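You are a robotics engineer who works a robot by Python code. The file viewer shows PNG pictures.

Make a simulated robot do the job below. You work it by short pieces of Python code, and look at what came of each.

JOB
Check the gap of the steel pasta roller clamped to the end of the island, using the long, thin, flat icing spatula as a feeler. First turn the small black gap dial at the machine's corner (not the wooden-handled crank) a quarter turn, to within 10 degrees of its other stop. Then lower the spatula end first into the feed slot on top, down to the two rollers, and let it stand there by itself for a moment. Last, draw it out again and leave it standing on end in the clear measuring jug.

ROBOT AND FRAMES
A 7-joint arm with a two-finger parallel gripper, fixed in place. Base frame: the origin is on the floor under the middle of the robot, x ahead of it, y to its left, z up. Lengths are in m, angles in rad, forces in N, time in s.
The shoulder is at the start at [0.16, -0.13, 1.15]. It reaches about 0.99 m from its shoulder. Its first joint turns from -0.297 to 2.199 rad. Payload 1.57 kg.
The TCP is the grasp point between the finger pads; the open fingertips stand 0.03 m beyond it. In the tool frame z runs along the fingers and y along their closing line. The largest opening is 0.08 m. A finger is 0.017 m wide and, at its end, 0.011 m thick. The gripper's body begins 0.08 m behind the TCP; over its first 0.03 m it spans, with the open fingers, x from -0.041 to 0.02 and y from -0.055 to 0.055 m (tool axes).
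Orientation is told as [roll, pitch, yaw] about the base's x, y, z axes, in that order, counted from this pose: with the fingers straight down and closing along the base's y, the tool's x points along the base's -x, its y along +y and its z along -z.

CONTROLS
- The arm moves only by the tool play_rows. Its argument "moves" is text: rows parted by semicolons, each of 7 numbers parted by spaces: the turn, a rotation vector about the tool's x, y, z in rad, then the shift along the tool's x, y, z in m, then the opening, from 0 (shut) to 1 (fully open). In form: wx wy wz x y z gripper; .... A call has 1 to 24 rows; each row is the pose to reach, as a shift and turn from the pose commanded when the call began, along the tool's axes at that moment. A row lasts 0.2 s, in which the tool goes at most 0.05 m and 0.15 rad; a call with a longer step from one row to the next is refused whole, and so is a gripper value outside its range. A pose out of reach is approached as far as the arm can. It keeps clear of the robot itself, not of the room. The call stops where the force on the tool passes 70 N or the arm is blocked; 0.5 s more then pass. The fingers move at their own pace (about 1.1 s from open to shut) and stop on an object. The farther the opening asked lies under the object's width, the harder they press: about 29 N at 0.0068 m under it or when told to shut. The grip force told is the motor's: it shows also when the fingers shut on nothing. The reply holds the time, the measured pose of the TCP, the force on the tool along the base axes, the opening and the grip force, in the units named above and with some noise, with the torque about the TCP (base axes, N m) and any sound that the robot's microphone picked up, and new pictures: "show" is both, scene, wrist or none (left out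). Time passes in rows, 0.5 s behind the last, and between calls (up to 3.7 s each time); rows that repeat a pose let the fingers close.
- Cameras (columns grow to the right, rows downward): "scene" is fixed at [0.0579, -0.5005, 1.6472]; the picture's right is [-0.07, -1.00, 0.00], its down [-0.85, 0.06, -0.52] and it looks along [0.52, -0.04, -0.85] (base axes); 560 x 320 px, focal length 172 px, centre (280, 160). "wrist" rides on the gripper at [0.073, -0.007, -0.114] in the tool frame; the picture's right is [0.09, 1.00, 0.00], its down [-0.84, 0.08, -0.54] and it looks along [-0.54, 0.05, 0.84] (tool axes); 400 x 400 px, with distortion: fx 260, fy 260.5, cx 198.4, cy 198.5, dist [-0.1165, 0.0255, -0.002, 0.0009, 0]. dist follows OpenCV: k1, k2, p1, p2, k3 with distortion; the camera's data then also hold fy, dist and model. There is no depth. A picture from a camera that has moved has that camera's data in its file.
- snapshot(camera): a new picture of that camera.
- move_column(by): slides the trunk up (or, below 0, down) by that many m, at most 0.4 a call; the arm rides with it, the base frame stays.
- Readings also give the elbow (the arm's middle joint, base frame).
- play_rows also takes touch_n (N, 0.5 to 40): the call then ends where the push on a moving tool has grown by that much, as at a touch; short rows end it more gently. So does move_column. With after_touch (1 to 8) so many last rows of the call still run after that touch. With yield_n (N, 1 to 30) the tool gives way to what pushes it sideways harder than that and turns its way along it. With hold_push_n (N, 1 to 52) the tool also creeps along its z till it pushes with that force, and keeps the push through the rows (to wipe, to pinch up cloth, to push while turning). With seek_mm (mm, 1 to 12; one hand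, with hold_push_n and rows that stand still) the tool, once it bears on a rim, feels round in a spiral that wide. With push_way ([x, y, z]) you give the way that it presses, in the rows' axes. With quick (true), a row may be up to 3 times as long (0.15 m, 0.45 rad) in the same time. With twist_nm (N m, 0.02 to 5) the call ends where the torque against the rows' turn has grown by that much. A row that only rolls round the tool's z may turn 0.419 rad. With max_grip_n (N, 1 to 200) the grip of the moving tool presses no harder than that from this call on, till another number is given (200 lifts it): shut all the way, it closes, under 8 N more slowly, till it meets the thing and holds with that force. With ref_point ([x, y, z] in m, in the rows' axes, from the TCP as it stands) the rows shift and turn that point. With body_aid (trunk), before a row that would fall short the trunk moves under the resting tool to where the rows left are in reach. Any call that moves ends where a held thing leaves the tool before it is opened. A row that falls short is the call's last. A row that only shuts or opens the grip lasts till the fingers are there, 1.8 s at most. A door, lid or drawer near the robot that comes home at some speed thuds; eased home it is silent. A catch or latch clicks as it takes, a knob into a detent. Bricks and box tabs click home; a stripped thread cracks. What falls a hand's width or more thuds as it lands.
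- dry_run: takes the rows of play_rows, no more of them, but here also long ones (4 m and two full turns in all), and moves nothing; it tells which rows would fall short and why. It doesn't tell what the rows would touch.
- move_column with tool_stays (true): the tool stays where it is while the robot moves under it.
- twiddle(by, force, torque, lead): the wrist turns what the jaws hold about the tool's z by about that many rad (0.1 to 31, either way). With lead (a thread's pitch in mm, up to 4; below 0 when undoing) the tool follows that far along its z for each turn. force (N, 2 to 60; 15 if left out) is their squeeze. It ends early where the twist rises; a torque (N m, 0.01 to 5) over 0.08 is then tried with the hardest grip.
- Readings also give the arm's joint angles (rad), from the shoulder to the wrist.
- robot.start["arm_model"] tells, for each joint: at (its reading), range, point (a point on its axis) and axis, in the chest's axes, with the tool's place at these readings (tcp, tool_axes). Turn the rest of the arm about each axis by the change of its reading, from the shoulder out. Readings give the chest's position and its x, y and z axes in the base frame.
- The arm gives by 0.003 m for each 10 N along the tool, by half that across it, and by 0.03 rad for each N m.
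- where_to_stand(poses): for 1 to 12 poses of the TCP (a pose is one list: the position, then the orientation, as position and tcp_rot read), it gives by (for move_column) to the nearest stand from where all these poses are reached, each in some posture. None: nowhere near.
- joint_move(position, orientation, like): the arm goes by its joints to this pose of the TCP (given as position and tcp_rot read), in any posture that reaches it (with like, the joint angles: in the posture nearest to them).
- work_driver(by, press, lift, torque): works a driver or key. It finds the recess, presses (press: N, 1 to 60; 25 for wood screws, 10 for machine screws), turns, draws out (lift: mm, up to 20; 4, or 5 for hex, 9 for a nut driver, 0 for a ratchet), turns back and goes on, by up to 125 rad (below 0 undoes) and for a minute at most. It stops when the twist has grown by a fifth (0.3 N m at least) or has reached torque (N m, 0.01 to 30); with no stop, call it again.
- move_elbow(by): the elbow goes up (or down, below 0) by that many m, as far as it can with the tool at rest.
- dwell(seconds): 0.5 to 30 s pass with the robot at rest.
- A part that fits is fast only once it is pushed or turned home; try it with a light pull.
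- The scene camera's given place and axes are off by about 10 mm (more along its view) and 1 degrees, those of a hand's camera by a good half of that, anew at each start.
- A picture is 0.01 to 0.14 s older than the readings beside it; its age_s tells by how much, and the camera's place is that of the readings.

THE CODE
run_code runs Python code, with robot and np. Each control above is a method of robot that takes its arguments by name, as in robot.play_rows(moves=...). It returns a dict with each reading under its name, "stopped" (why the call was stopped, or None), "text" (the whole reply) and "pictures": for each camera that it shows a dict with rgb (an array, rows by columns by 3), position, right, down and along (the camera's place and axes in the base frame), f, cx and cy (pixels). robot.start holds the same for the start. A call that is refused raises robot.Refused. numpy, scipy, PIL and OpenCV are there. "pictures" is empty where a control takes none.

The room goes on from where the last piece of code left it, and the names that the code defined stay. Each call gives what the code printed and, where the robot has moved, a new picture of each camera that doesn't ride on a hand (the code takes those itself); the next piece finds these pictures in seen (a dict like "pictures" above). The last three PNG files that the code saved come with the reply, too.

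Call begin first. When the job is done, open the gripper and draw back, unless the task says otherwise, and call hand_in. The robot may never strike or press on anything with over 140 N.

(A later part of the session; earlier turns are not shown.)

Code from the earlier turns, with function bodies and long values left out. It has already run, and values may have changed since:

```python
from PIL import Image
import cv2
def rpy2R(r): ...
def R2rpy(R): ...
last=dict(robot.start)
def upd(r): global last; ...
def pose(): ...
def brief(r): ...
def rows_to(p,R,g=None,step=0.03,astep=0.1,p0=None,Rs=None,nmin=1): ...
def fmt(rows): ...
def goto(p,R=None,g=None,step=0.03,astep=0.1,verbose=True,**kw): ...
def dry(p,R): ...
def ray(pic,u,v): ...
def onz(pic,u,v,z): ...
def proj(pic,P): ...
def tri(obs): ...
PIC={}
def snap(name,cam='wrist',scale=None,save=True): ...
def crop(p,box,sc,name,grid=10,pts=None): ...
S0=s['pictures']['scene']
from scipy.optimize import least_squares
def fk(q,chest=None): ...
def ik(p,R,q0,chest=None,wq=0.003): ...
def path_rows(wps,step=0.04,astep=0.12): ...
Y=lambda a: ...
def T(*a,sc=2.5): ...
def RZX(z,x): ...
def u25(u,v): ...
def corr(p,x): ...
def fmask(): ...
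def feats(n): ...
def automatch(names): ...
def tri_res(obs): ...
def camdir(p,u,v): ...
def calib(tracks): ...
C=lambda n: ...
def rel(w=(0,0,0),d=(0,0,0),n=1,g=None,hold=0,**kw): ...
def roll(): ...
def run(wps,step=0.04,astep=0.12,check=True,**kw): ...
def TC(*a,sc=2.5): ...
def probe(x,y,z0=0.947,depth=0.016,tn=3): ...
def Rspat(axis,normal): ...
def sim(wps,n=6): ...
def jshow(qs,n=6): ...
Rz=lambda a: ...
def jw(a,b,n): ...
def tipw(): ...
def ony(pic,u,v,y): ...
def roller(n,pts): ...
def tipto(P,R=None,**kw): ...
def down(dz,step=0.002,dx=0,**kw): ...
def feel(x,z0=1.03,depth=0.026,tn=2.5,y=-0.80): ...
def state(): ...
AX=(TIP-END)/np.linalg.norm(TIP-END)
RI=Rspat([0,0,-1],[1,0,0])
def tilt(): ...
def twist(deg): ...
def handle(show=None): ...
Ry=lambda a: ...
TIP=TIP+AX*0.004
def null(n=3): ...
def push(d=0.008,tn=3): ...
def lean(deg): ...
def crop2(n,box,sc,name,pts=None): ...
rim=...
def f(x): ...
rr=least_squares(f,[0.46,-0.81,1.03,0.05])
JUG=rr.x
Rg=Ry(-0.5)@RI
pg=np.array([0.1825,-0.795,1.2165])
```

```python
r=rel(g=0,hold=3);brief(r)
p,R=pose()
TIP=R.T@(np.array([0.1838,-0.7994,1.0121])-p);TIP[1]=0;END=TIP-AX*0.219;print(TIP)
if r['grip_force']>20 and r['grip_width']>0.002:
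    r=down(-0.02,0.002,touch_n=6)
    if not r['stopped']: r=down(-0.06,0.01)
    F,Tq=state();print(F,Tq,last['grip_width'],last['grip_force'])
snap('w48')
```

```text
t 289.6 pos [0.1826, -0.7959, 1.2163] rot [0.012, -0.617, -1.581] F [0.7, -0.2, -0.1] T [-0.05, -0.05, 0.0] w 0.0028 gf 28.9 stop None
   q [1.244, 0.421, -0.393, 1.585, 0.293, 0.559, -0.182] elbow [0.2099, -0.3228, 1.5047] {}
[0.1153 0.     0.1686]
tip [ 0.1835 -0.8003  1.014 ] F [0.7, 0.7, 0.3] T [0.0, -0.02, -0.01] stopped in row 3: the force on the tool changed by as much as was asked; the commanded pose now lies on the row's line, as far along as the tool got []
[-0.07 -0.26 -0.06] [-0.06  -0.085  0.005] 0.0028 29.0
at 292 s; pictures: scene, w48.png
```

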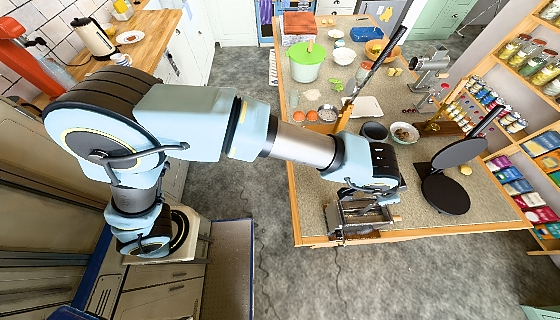

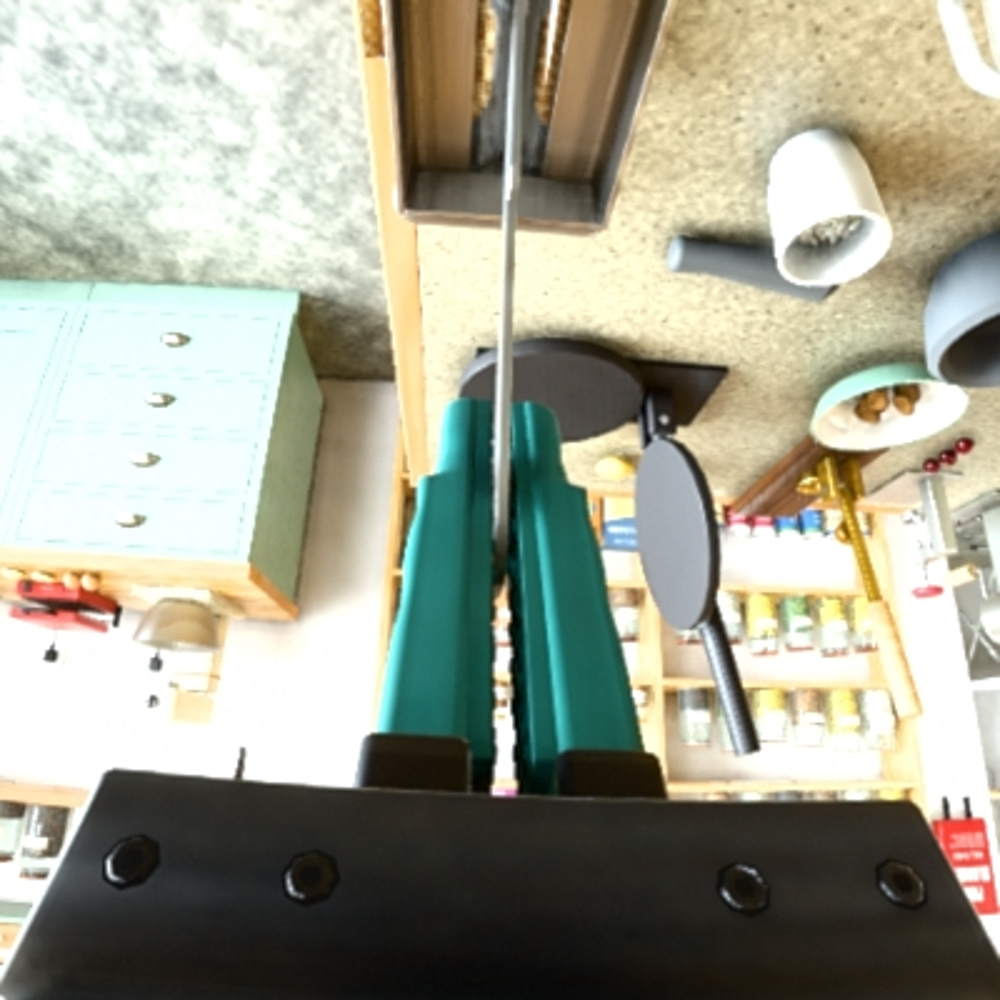

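```python
for i in range(8):
    R=pose()[1];r=rel(d=R.T@np.array([0,0,0.001]),n=1,hold=1);F,Tq=state();print(tipw(),F,Tq,last['grip_width'],tilt())
    if F[2]<-5: break
snap('w49',save=False);crop(C('w49'),(150,0,260,260),4,'a')
```

```text
[ 0.1831 -0.7981  1.0145] [ 0.2    0.035 -0.05 ] [-0.005 -0.065  0.015] 0.0028 [-0.47  0.07 -0.31]
[ 0.1827 -0.7985  1.016 ] [ 0.09   0.07  -0.625] [-0.01  -0.03   0.005] 0.0028 [-0.37  0.06 -0.26]
[ 0.1827 -0.7985  1.016 ] [ 0.125  0.255 -0.395] [-0.03  -0.005 -0.005] 0.0028 [-0.37  0.06 -0.26]
[ 0.1823 -0.7992  1.0161] [-0.015 -0.175 -0.295] [-0.025  0.01  -0.015] 0.0028 [-0.37  0.06 -0.26]
[ 0.1826 -0.7977  1.0186] [ 0.035 -0.16  -0.22 ] [-0.01  -0.005  0.005] 0.0028 [-0.37  0.06 -0.26]
[ 0.1833 -0.7987  1.0193] [ 0.045 -0.265 -0.335] [ 0.     0.01  -0.005] 0.0028 [-0.37  0.06 -0.26]
[ 0.1832 -0.7996  1.0213] [-0.075  0.015 -0.4  ] [ 0.01  -0.01   0.005] 0.0028 [-0.37  0.06 -0.26]
[ 0.1822 -0.7992  1.0212] [-0.05   0.095 -0.185] [ 0.     0.025 -0.01 ] 0.0028 [-0.37  0.06 -0.26]
at 304 s; pictures: scene, a.png
```

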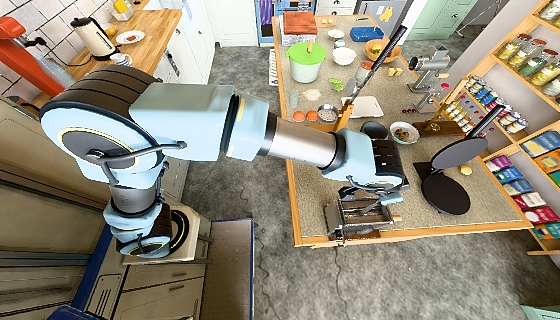

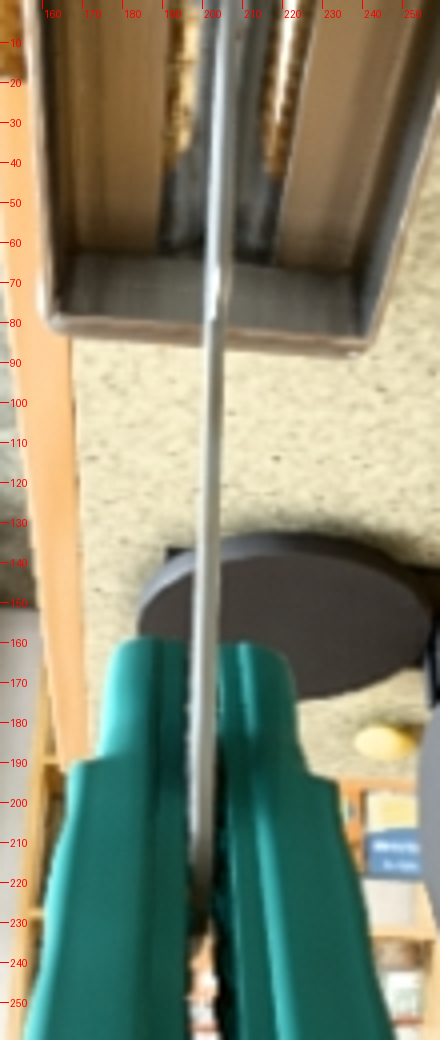

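```python
r=down(-0.065,0.004,touch_n=8)
assert not r['stopped']
wps=[(np.array([0.30,-0.80,1.09])-RI@TIP,RI),(np.array([0.455,JUG[1],1.075])-RI@TIP,RI)]
run(wps,0.02,0.06);print(tipw(),last['grip_width'],last['grip_force'])
snap('w50');snap('s50','scene',save=False);crop(PIC['s50'],(290,80,420,200),8,'a')
```

```text
tip [ 0.1813 -0.7989  1.0869] F [0.0, 0.7, -1.6] T [-0.01, -0.02, 0.03] None []
t 311.1 pos [0.4573, -0.8079, 1.2788] rot [0.002, -0.616, -1.571] F [0.6, 0.2, 0.4] T [-0.02, 0.01, 0.0] w 0.0028 gf 29.1 stop None
   q [0.819, 0.648, -0.496, 1.059, 0.061, 0.92, 0.408] elbow [0.3336, -0.3343, 1.4502] {}
[ 0.4576 -0.8112  1.0746] 0.0028 29.1
at 311 s; pictures: scene, w50.png, a.png
```

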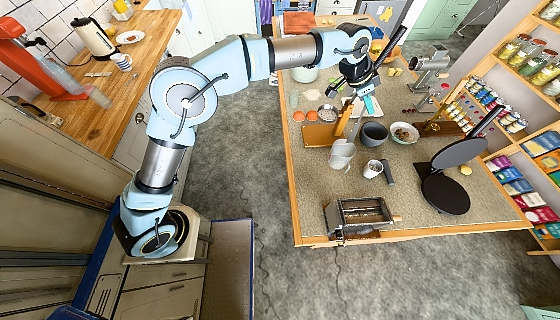

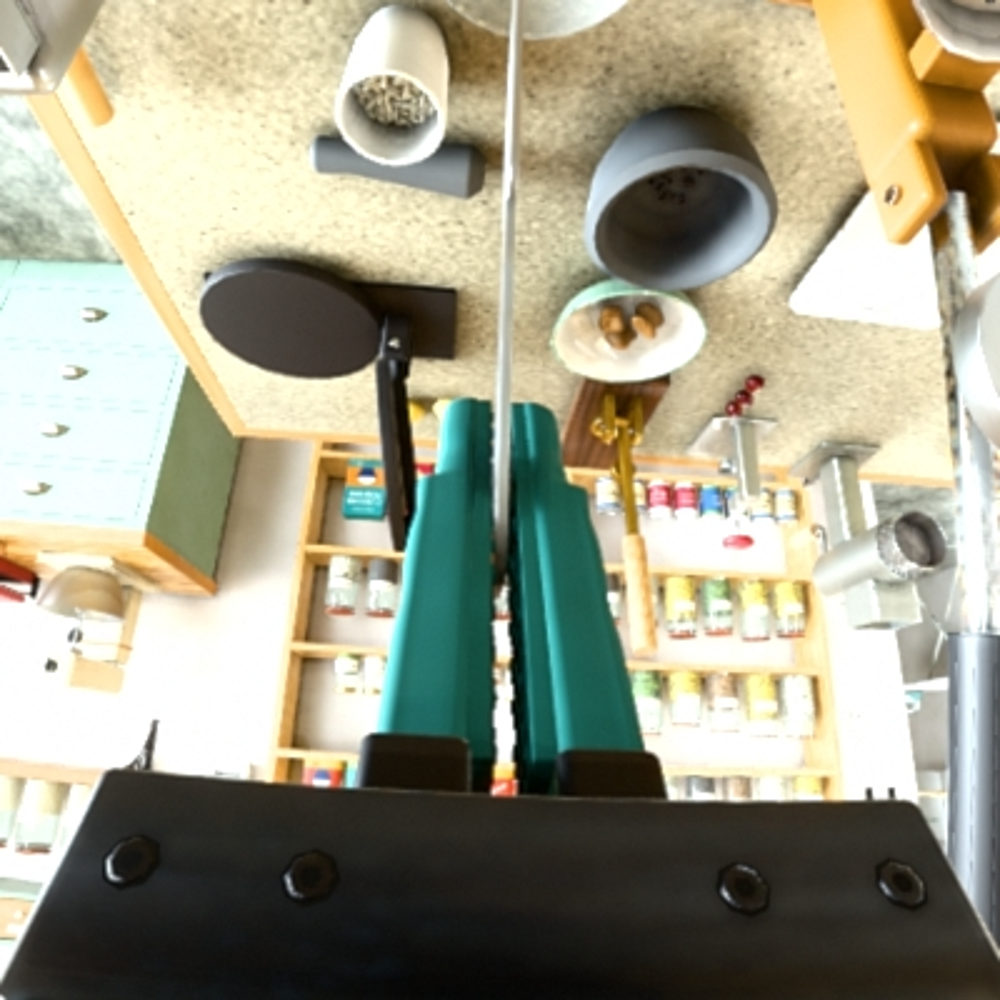

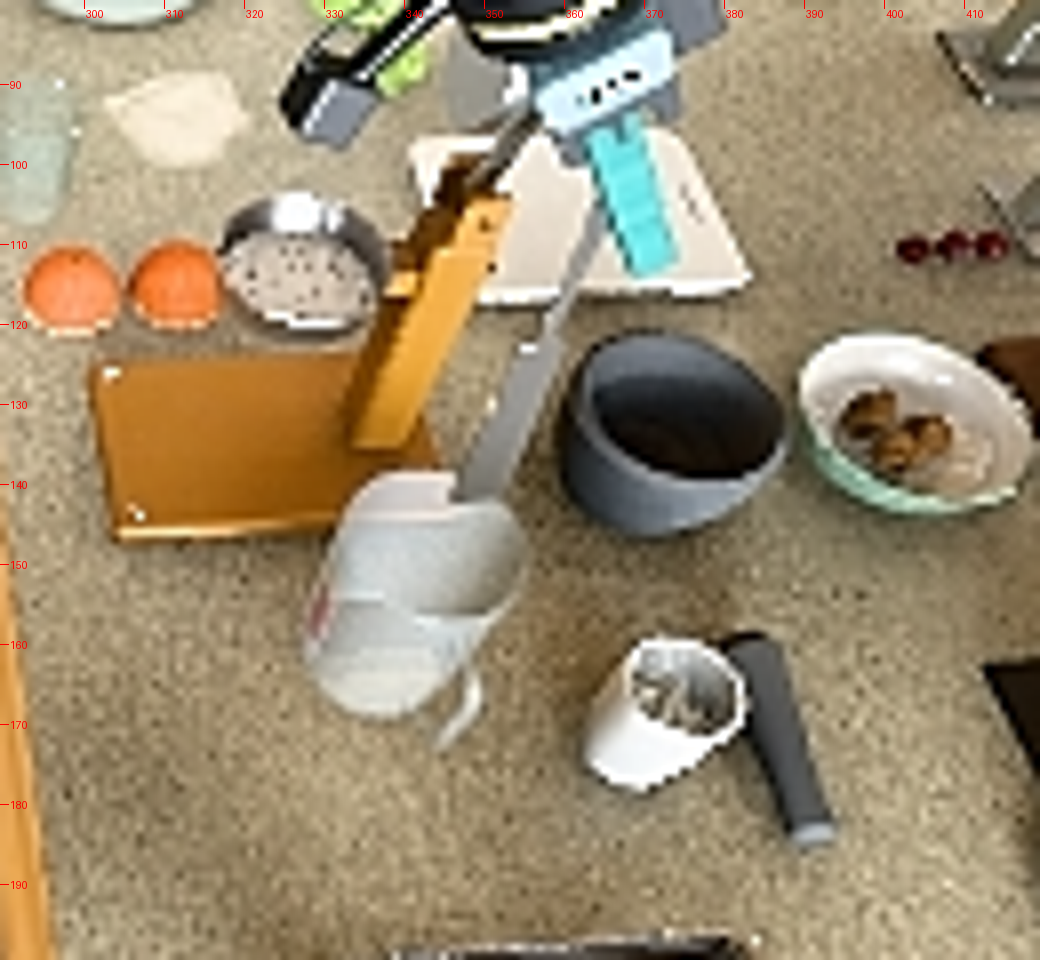

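```python
r=tipto([0.452,JUG[1],0.985],step=0.005,touch_n=3)
if not r['stopped']:
    r=tipto([0.440,JUG[1],0.935],step=0.004,touch_n=3)
snap('w51')
if not r['stopped']:
    r=down(0.033,0.0015,touch_n=3);F,Tq=state();print(F,Tq,tilt())
snap('w52');snap('s52','scene',save=False);crop(PIC['s52'],(290,80,420,200),8,'a')
```

```text
t 315.1 pos [0.4519, -0.8069, 1.1881] rot [0.004, -0.616, -1.571] F [0.2, 0.2, -0.6] T [0.0, 0.01, 0.0] w 0.0028 gf 28.9 stop None
   q [0.796, 0.672, -0.492, 1.278, 0.061, 0.684, 0.429] elbow [0.3422, -0.3411, 1.446] {}
   tip [ 0.4526 -0.8102  0.9839]
t 318.1 pos [0.4389, -0.8069, 1.1394] rot [0.004, -0.616, -1.571] F [0.2, 0.1, -0.2] T [0.01, 0.02, -0.02] w 0.0028 gf 28.8 stop None
   q [0.808, 0.696, -0.48, 1.379, 0.07, 0.557, 0.422] elbow [0.3443, -0.3496, 1.4377] {}
   tip [ 0.4396 -0.8102  0.9352]
tip [ 0.4402 -0.8098  0.906 ] F [0.4, 0.6, 0.6] T [-0.01, -0.02, -0.03] stopped in row 22: the force on the tool changed by as much as was asked; the commanded pose now lies on the row's line, as far along as the tool got []
[-0.01   0.03  -0.105] [ 0.01  -0.025 -0.01 ] [ 0.42 -0.05  0.15]
at 324 s; pictures: scene, w51.png, w52.png, a.png
```

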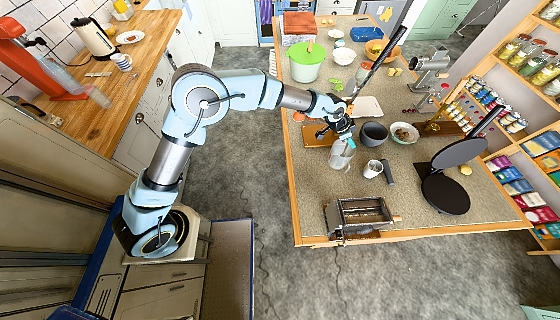

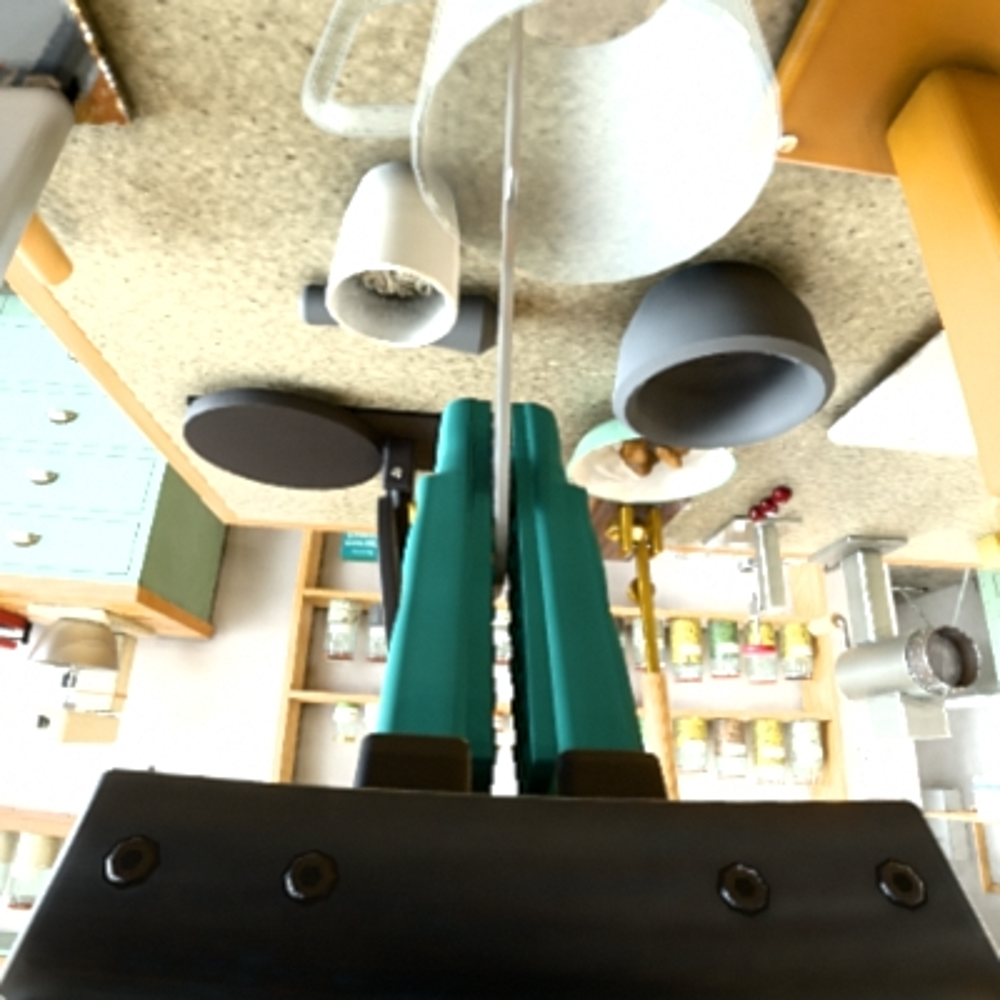

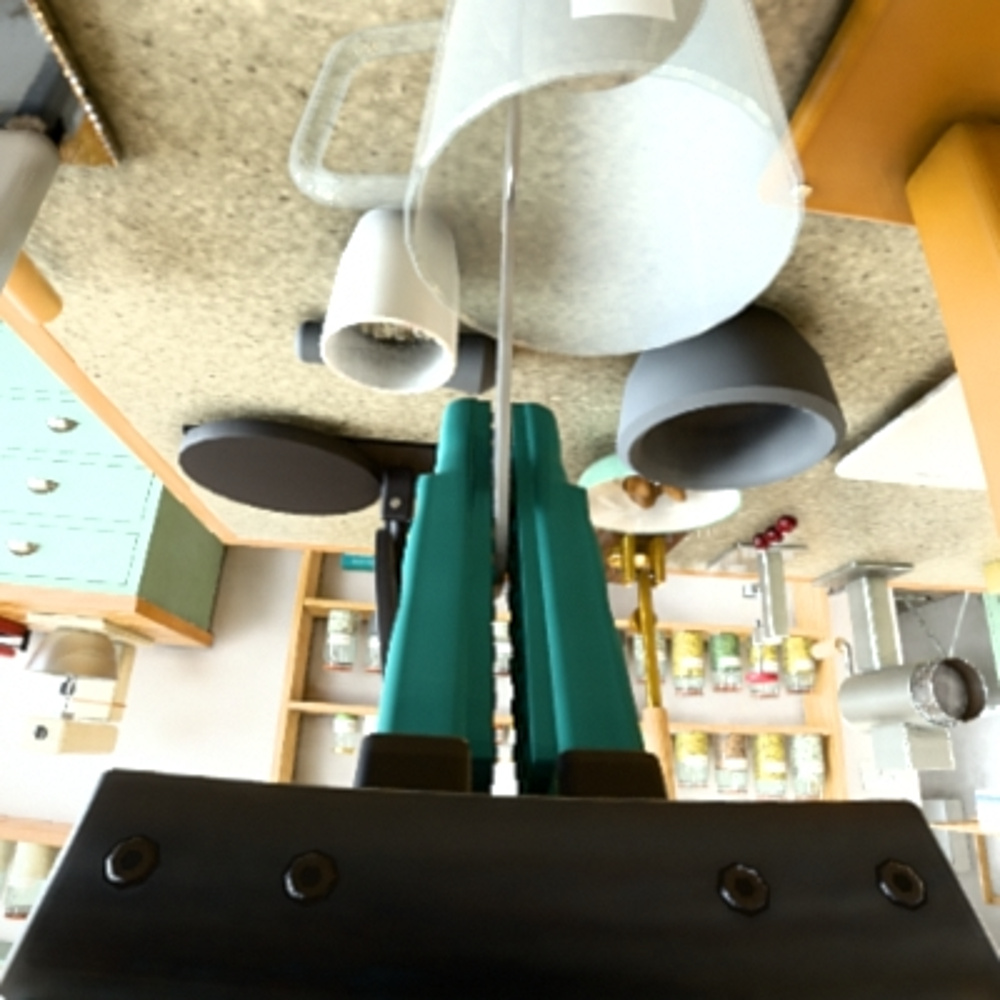

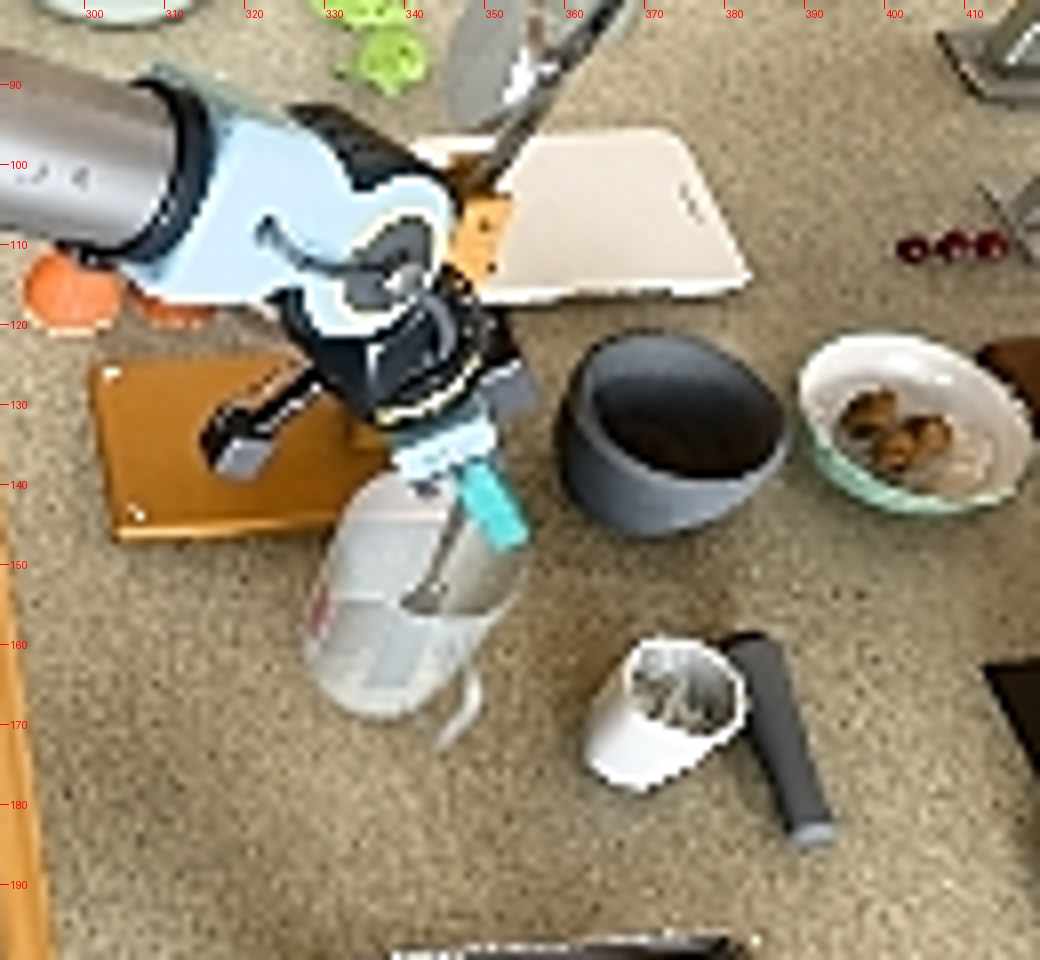

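```python
TIP=TIP-AX*0.004
def rimgap(pic):
    return None
down(-0.0008,0.001)
lean(-7);F,Tq=state();print(tipw(),F,Tq,tilt())
for k in range(4):
    lean(-1.3);F,Tq=state();print(tipw(),F,Tq,tilt())
    if F[0]>0.4 or tilt()[0]<-10.5: break
snap('w53');crop(C('w53'),(140,0,330,200),5,'a')
```

```text
tip [ 0.4373 -0.8104  0.9098] F [0.1, 0.2, -1.0] T [0.08, 0.01, 0.0] None []
[ 0.4377 -0.8094  0.9113] [ 0.095  0.065 -0.415] [ 0.     0.005 -0.02 ] [-6.75  0.   -0.02]
[ 0.4374 -0.8091  0.9109] [ 0.365 -0.325 -0.185] [ 0.015 -0.025 -0.01 ] [-7.99 -0.05 -0.09]
[ 0.4378 -0.8095  0.9103] [ 0.375  0.04  -0.43 ] [ 0.005 -0.015 -0.005] [-9.31 -0.02 -0.09]
[ 0.4385 -0.8104  0.9102] [ 0.29   0.11  -0.345] [-0.025 -0.02  -0.01 ] [-10.53   0.07  -0.09]
at 333 s; pictures: scene, w53.png, a.png
```

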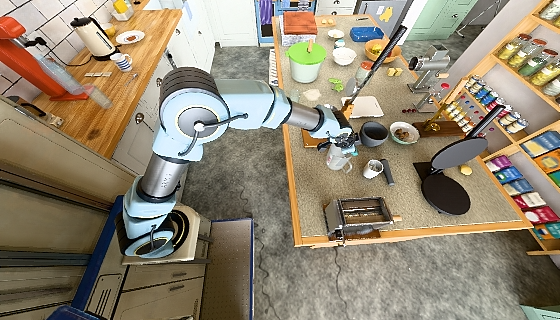

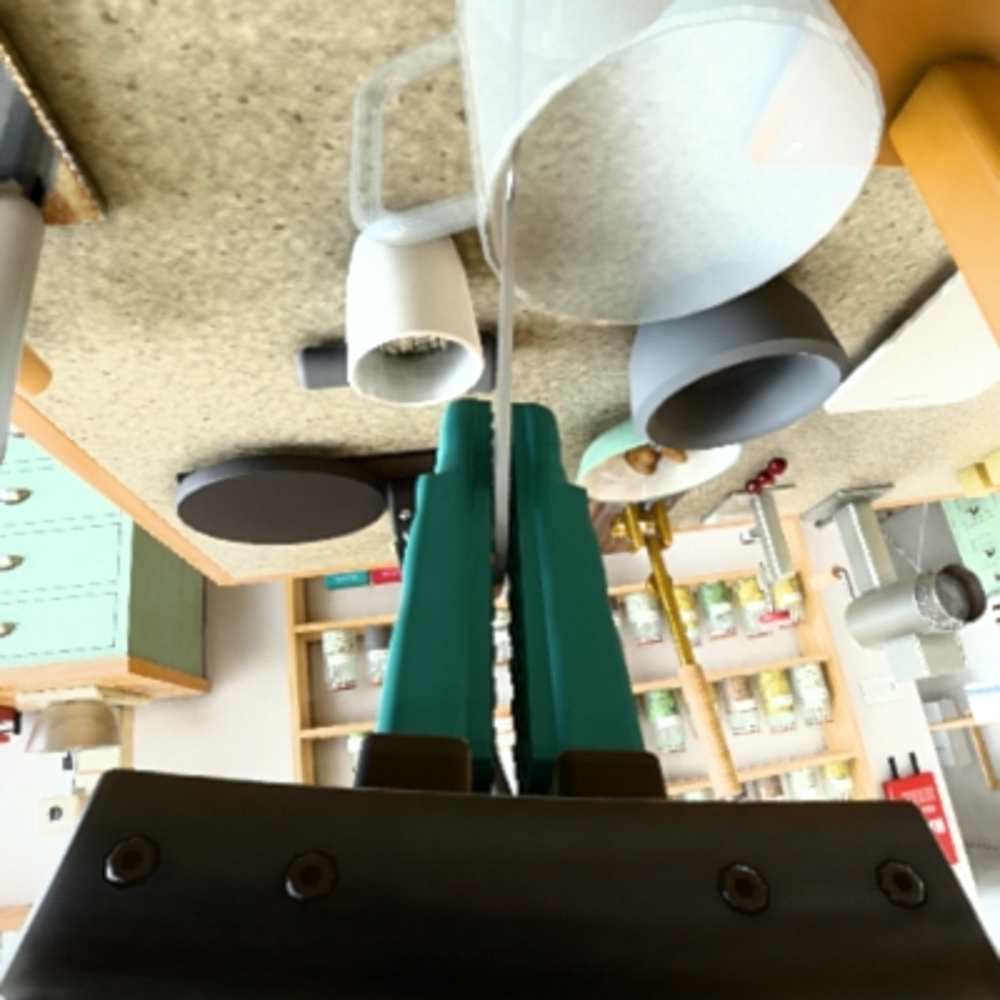

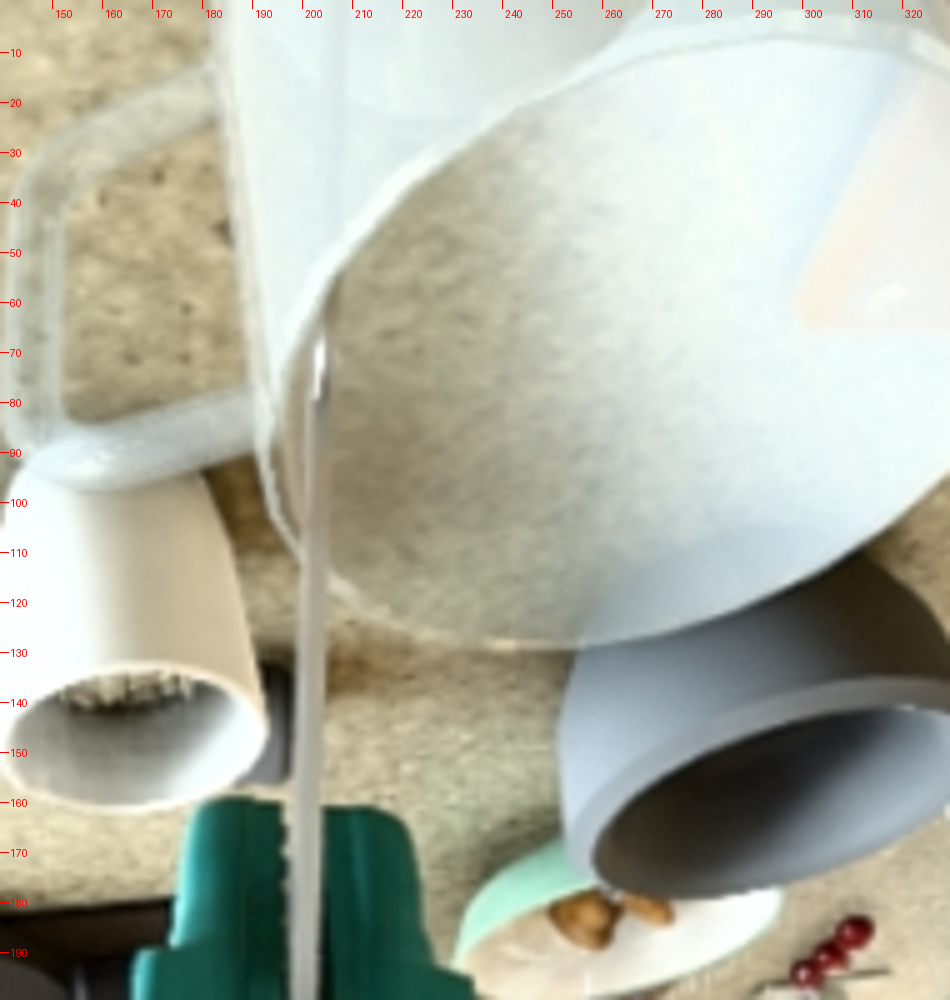

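```python
r=down(0.004,0.001,touch_n=2.5)
r=rel(g=0.2,hold=2);r=rel(g=0.45,hold=2);upd(robot.dwell(seconds=1))
snap('w54',save=False);crop(C('w54'),(140,0,330,260),4,'a')
r=rel(g=0.8,hold=2);upd(robot.dwell(seconds=5));print(last['text'])
snap('w55',save=False);crop(C('w55'),(140,0,330,260),4,'b')
```

```text
tip [ 0.4381 -0.8088  0.9095] F [0.5, 0.1, 0.2] T [0.06, -0.06, 0.01] stopped in row 4: the force on the tool changed by as much as was asked; the commanded pose now lies on the row's line, as far along as the tool got []
time: 344.0
position: [0.4019, -0.8069, 1.1074]
tcp_rot: [0.225, -0.602, -1.702]
ft_force: [-0.1, 0.4, -0.3]
mean force: [0.03, 0.08, 0.03]
torque: [-0.01, 0.0, 0.0]
grip_width: 0.0642
grip_force: 0.0
joint angles: [1.042, 0.635, -0.248, 1.539, 0.213, 0.353, 0.262]
elbow: [0.2885, -0.3684, 1.4542]
trunk travel left (down, up): [-0.727, 0.063]
chest position: [0.1603, -0.0005, 1.1511]
chest axes: [[1.0, 0.0, -0.0004], [0.0, 1.0, 0.0005], [0.0004, -0.0005, 1.0]]
at 344 s; pictures: scene, a.png, b.png
```

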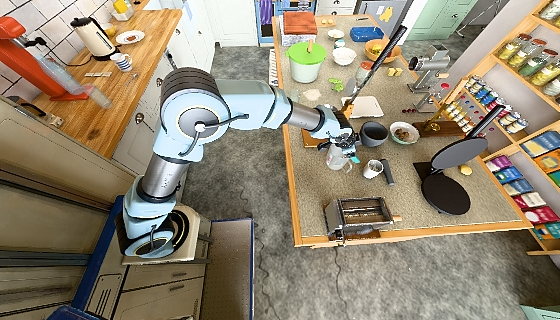

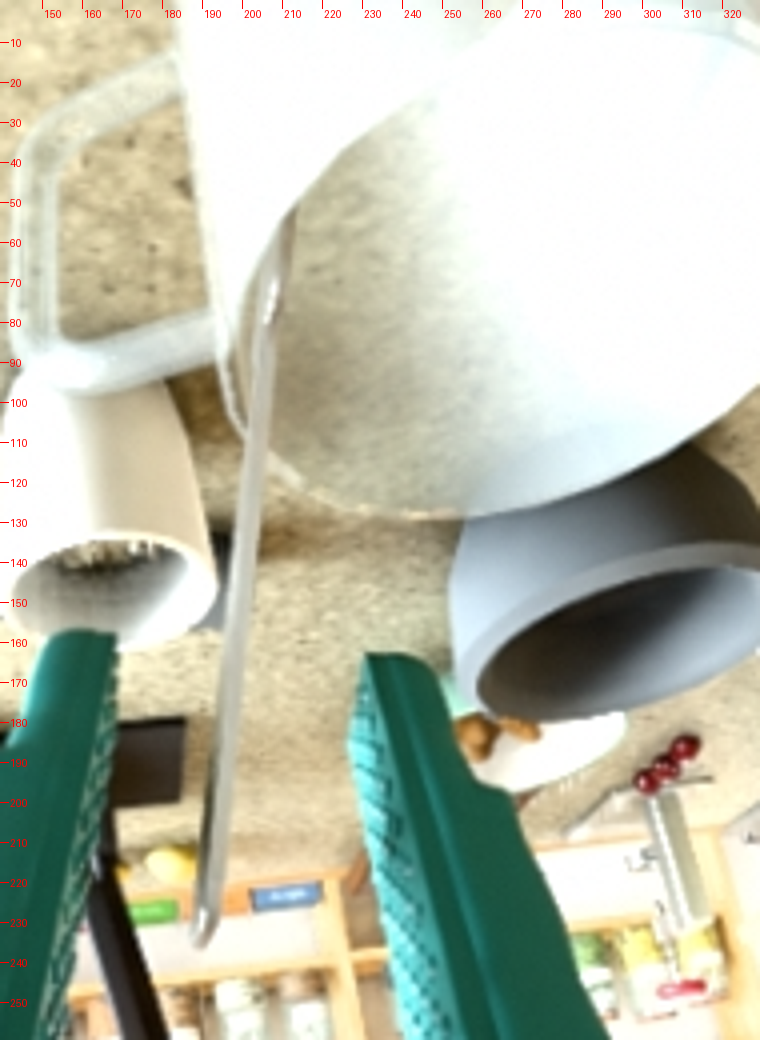

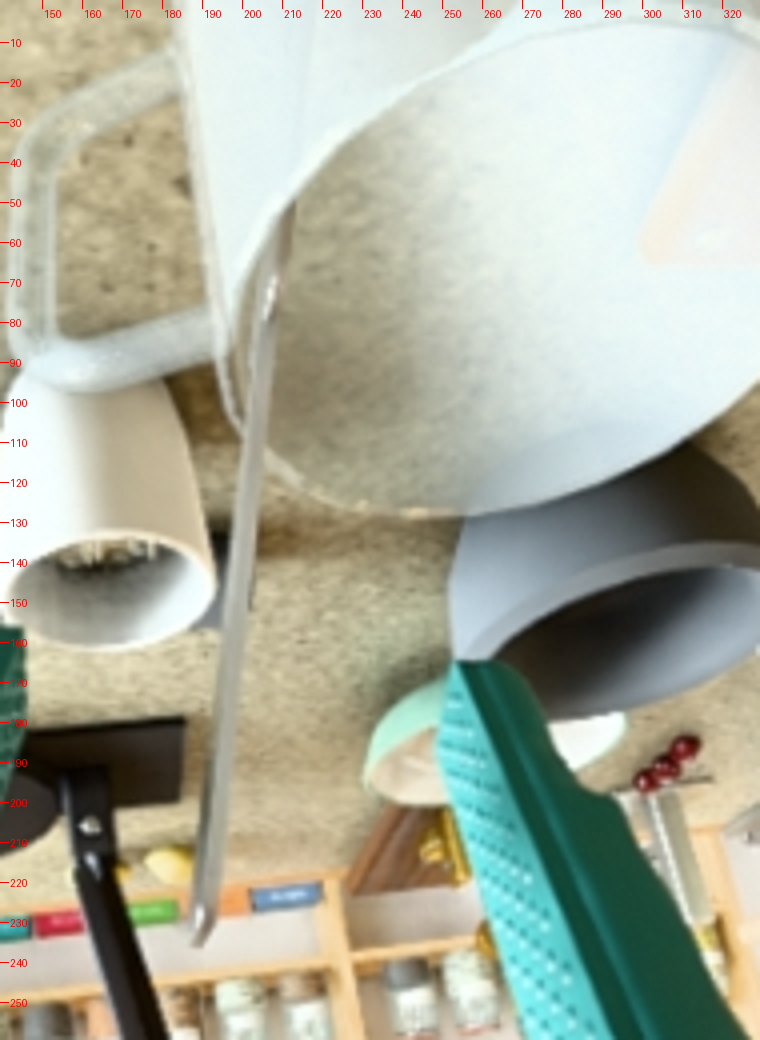

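```python
def hpos():
    p=snap('tmp',save=False);g=p['rgb'].astype(np.float32).mean(2);return g
a=hpos();upd(robot.dwell(seconds=25));b=hpos()
def shift(a,b,box):
    x0,y0,x1,y1=box;T_=a[y0:y1,x0:x1];I=b[y0-4:y1+4,x0-6:x1+6]
    m=cv2.matchTemplate(cv2.resize(I,None,fx=5,fy=5,interpolation=cv2.INTER_CUBIC),cv2.resize(T_,None,fx=5,fy=5,interpolation=cv2.INTER_CUBIC),cv2.TM_CCOEFF_NORMED)
    _,mx,_,l=cv2.minMaxLoc(m);return l[0]/5-6,l[1]/5-4,round(mx,2)
print('handle',shift(a,b,(187,185,199,218)),'background',shift(a,b,(255,110,320,160)))
crop(PIC['tmp'],(140,0,330,260),4,'a')
```

```text
handle (0.0, 0.0, 1.0) background (0.0, 0.0, 1.0)
at 369 s; pictures: scene, a.png
```

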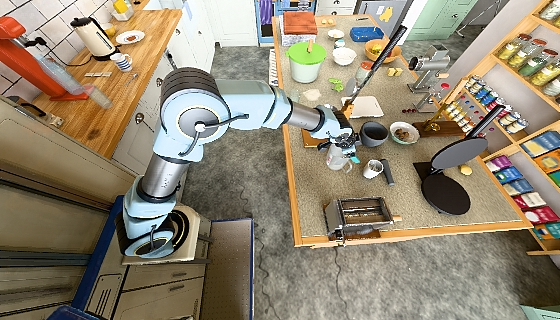

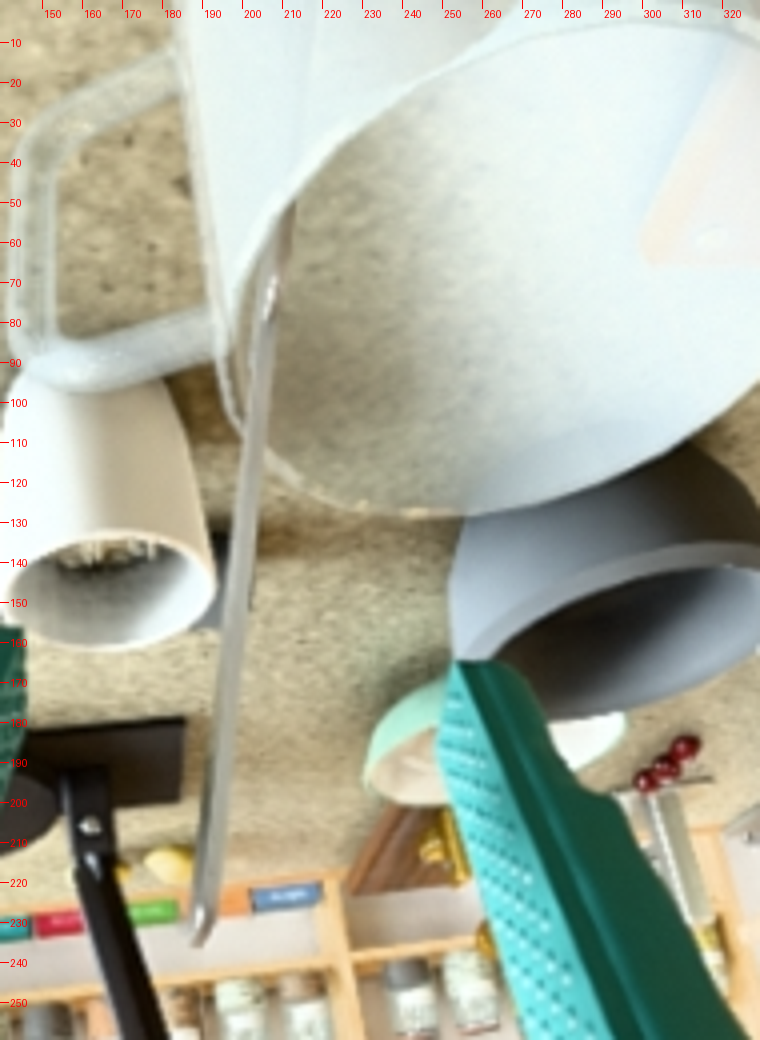

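```python
r=rel(d=(0,0,-0.11),n=7,g=1.0);brief(r)
run([([0.30,-0.64,1.25],Y(-90))],0.025,0.07);snap('w56')
run([([0.12,-0.62,1.22],Y(-90))],0.025,0.07);snap('w57',save=False);crop(C('w57'),(150,120,300,290),6,'a')
run([([0.25,-0.56,1.30],Y(-85)),([0.42,-0.42,1.32],Y(-55)),([0.50,-0.2,1.32],Y(-25))],0.035,0.1)
e=snap('send','scene',save=False)
A=Image.fromarray(S0['rgb']).crop((270,10,540,255)).resize((810,735),Image.BICUBIC);B=Image.fromarray(e['rgb']).crop((270,10,540,255)).resize((810,735),Image.BICUBIC)
im=Image.new('RGB',(1620,735));im.paste(A,(0,0));im.paste(B,(810,0));im.save('b.png')
```

```text
t 370.9 pos [0.3848, -0.7458, 1.1958] rot [0.224, -0.6, -1.702] F [0.2, 0.6, -0.3] T [-0.05, -0.02, 0.03] w 0.0799 gf 0.1 stop None
   q [0.944, 0.401, -0.333, 1.676, 0.145, 0.452, 0.312] elbow [0.2627, -0.2903, 1.5055] {}
t 373.4 pos [0.2986, -0.6375, 1.2505] rot [0.0, -0.003, -1.569] F [-0.3, 0.1, -0.3] T [0.0, -0.03, -0.03] w 0.0799 gf 0.1 stop None
   q [1.056, 0.347, -0.337, 1.471, 0.115, 1.34, 0.169] elbow [0.2334, -0.2862, 1.5179] {}
t 375.4 pos [0.1206, -0.6199, 1.2169] rot [0.002, -0.003, -1.569] F [-0.1, -0.8, -0.1] T [0.01, 0.05, -0.01] w 0.0799 gf 0.0 stop None
   q [1.307, 0.288, -0.433, 1.656, 0.129, 1.223, -0.197] elbow [0.1827, -0.2769, 1.5301] {}
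t 379.7 pos [0.501, -0.199, 1.3249] rot [0.008, -0.001, -0.441] F [-0.9, 0.0, 0.6] T [-0.01, 0.01, 0.0] w 0.0799 gf 0.2 stop None
   q [0.499, -0.136, 0.253, 1.826, 0.04, 1.445, 0.188] elbow [0.1498, -0.1133, 1.5537] {}
at 380 s; pictures: scene, w56.png, a.png, b.png
```

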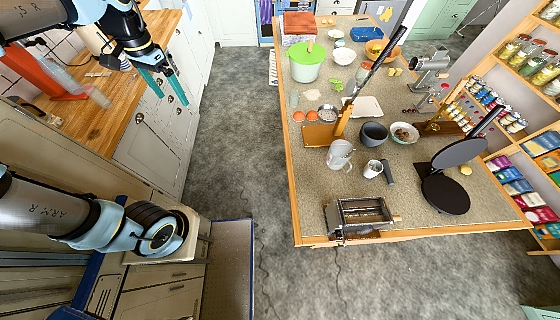

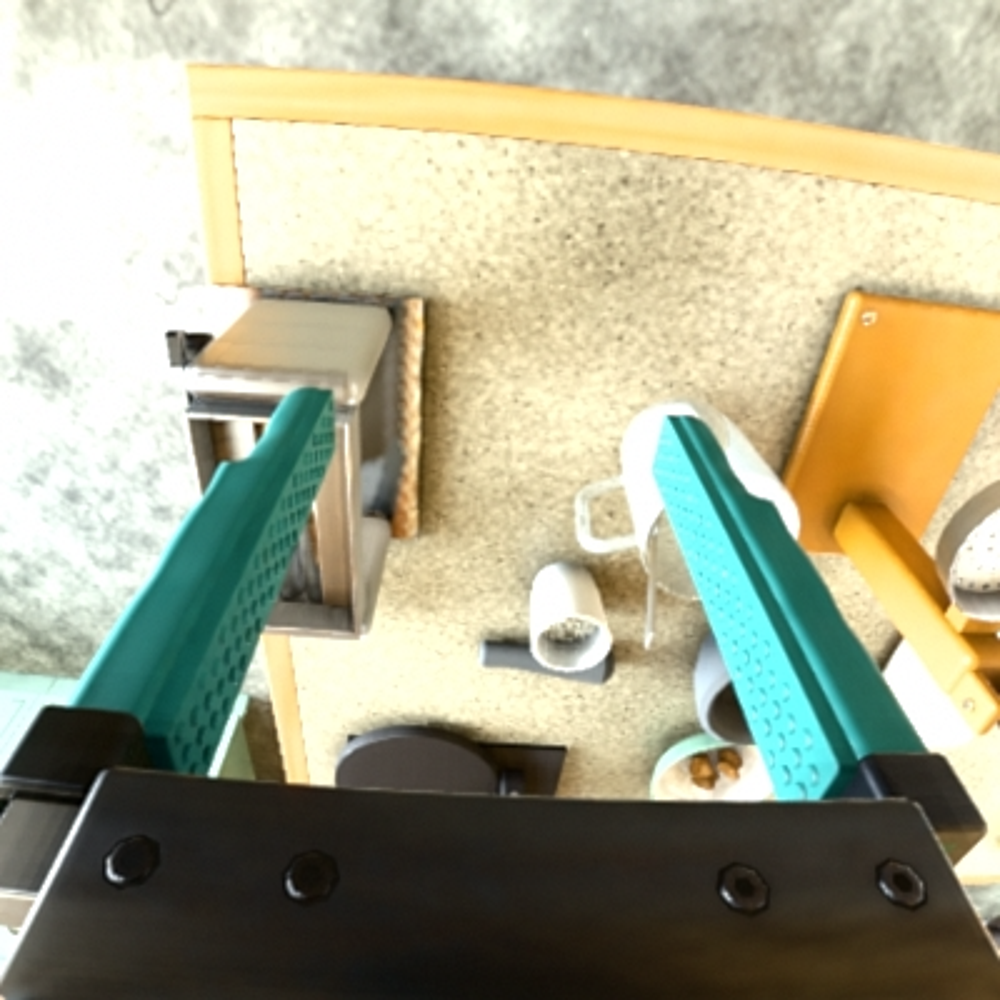

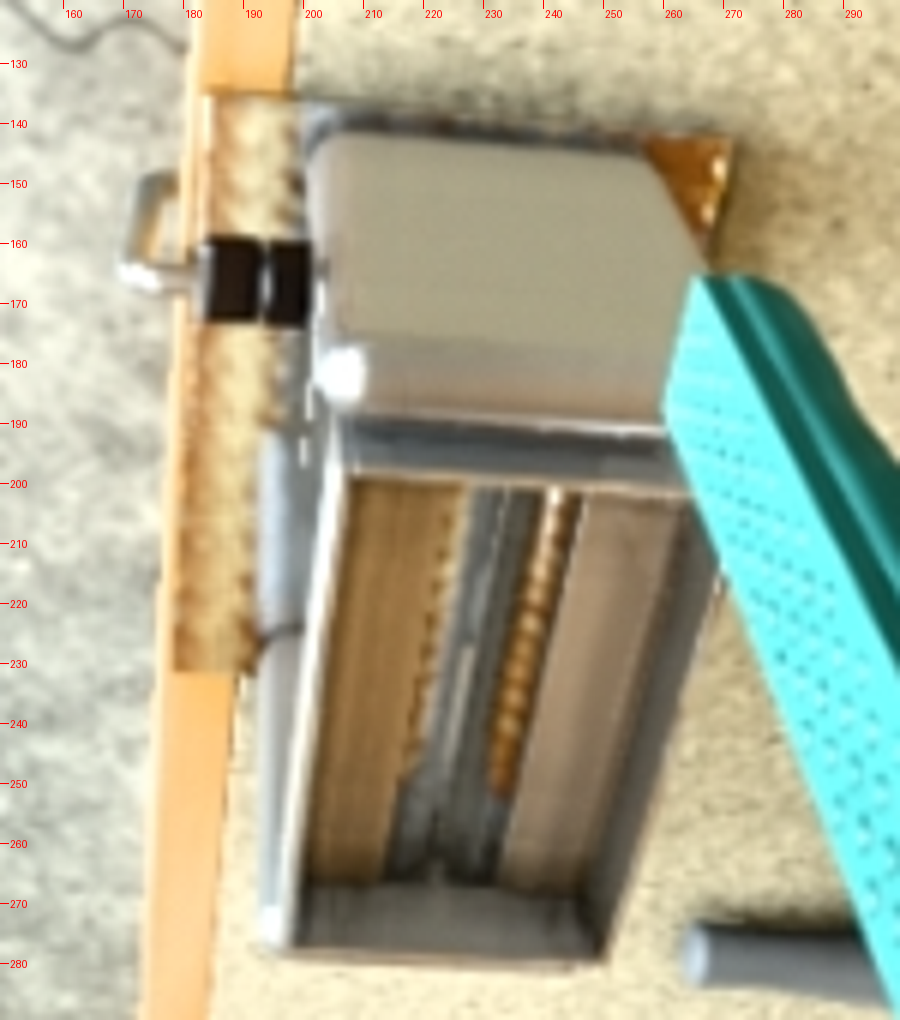

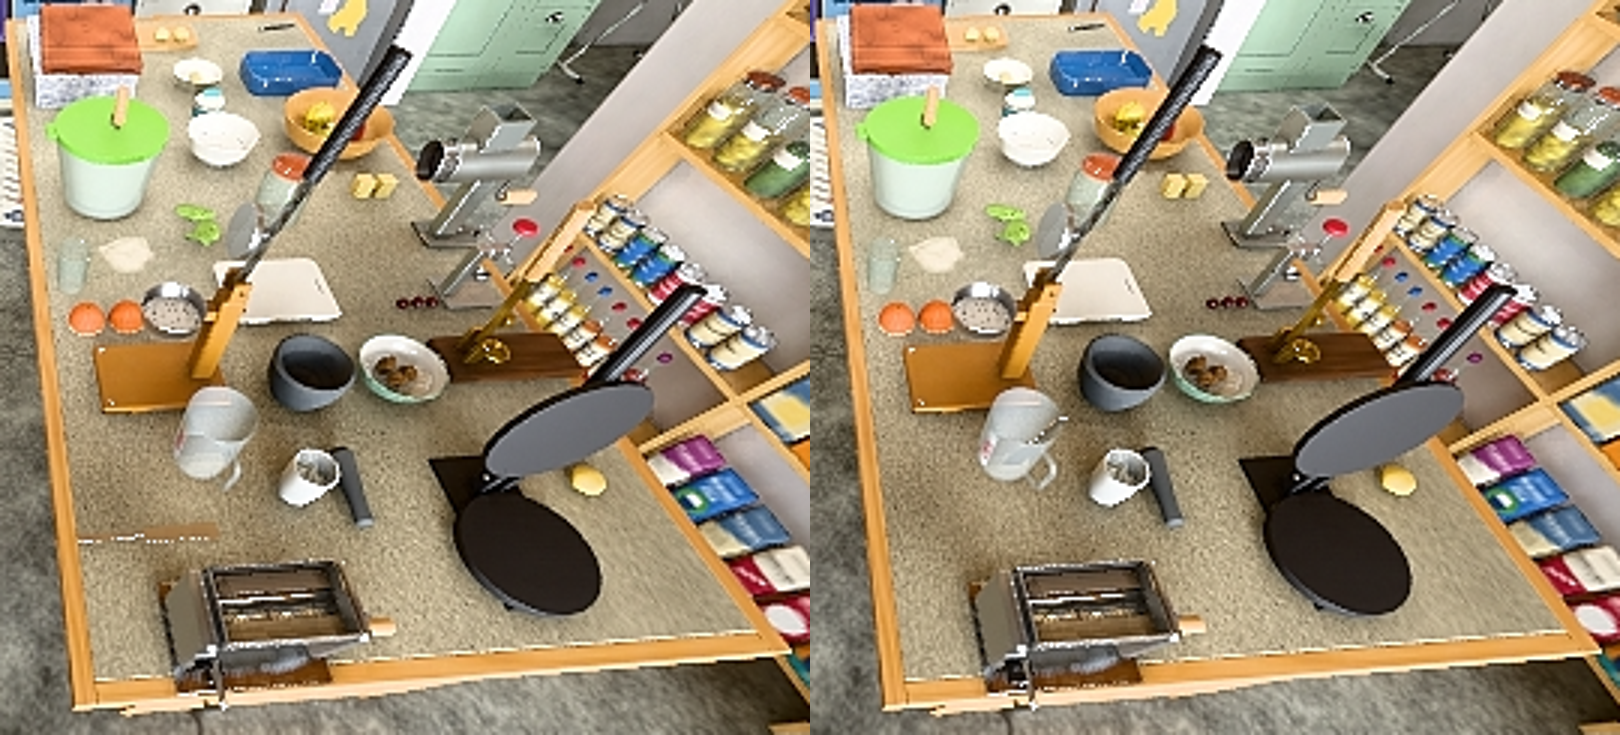

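```python
rim2=[(196.5,85),(203,62),(222,36),(250,17),(296,6),(322,12),(325,100),(300,114),(250,128.5),(212,121),(199,107)]
def f2(x): return [np.linalg.norm(onz(C('w55'),u,v,JUG[2])[:2]-x[:2])-x[2] for u,v in rim2]
r2=least_squares(f2,[0.46,-0.81,0.05]);print('now',r2.x,np.std(r2.fun),'shift',r2.x[:2]-JUG[:2])
# upper outer bend of the handle
P0,e0=tri([(C('w3'),217,242),(C('w47'),311.5,121),(C('w31'),298.5,28),(C('w52'),*u25(308,180))]);print(P0,e0)
P1,e1=tri([(C('w55'),150,91),(C('w56'),*u25(587,541))]);print(P1,e1)
P1b=onz(C('w55'),150,91,P0[2]);P1c=onz(C('w56'),*u25(587,541),P0[2])
ang=lambda P,c:np.degrees(np.arctan2(P[1]-c[1],P[0]-c[0]))%360
print(ang(P0,JUG),ang(P1,r2.x),ang(P1b,r2.x),ang(P1c,r2.x))
print('spatula top',tri([(C('w55'),189,234),(C('w56'),*u25(648,646))]))
A=Image.fromarray(S0['rgb']).crop((315,125,375,185)).resize((720,720),Image.BICUBIC);B=Image.fromarray(e['rgb']).crop((315,125,375,185)).resize((720,720),Image.BICUBIC)
im=Image.new('RGB',(1440,720));im.paste(A,(0,0));im.paste(B,(720,0));im.save('b.png')
```

```text
now [ 0.459  -0.8023  0.0498] 0.0009966494167136207 shift [-0.0014  0.008 ]
[ 0.3771 -0.8219  1.0074] [array([-0.7,  0.1]), array([0.2, 0.8]), array([0.5, 0.4]), array([-0.3, -2.9])]
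[ 0.3792 -0.8269  1.0103] [array([-1.8, -2.2]), array([0.7, 1. ])]
187.8981563181554 197.16578661628213 200.7604705952762 197.0965534563357
spatula top (array([ 0.3936, -0.8059,  1.1249]), [array([-1. , -0.3]), array([0.4, 0.1])])
at 380 s; pictures: b.png
```

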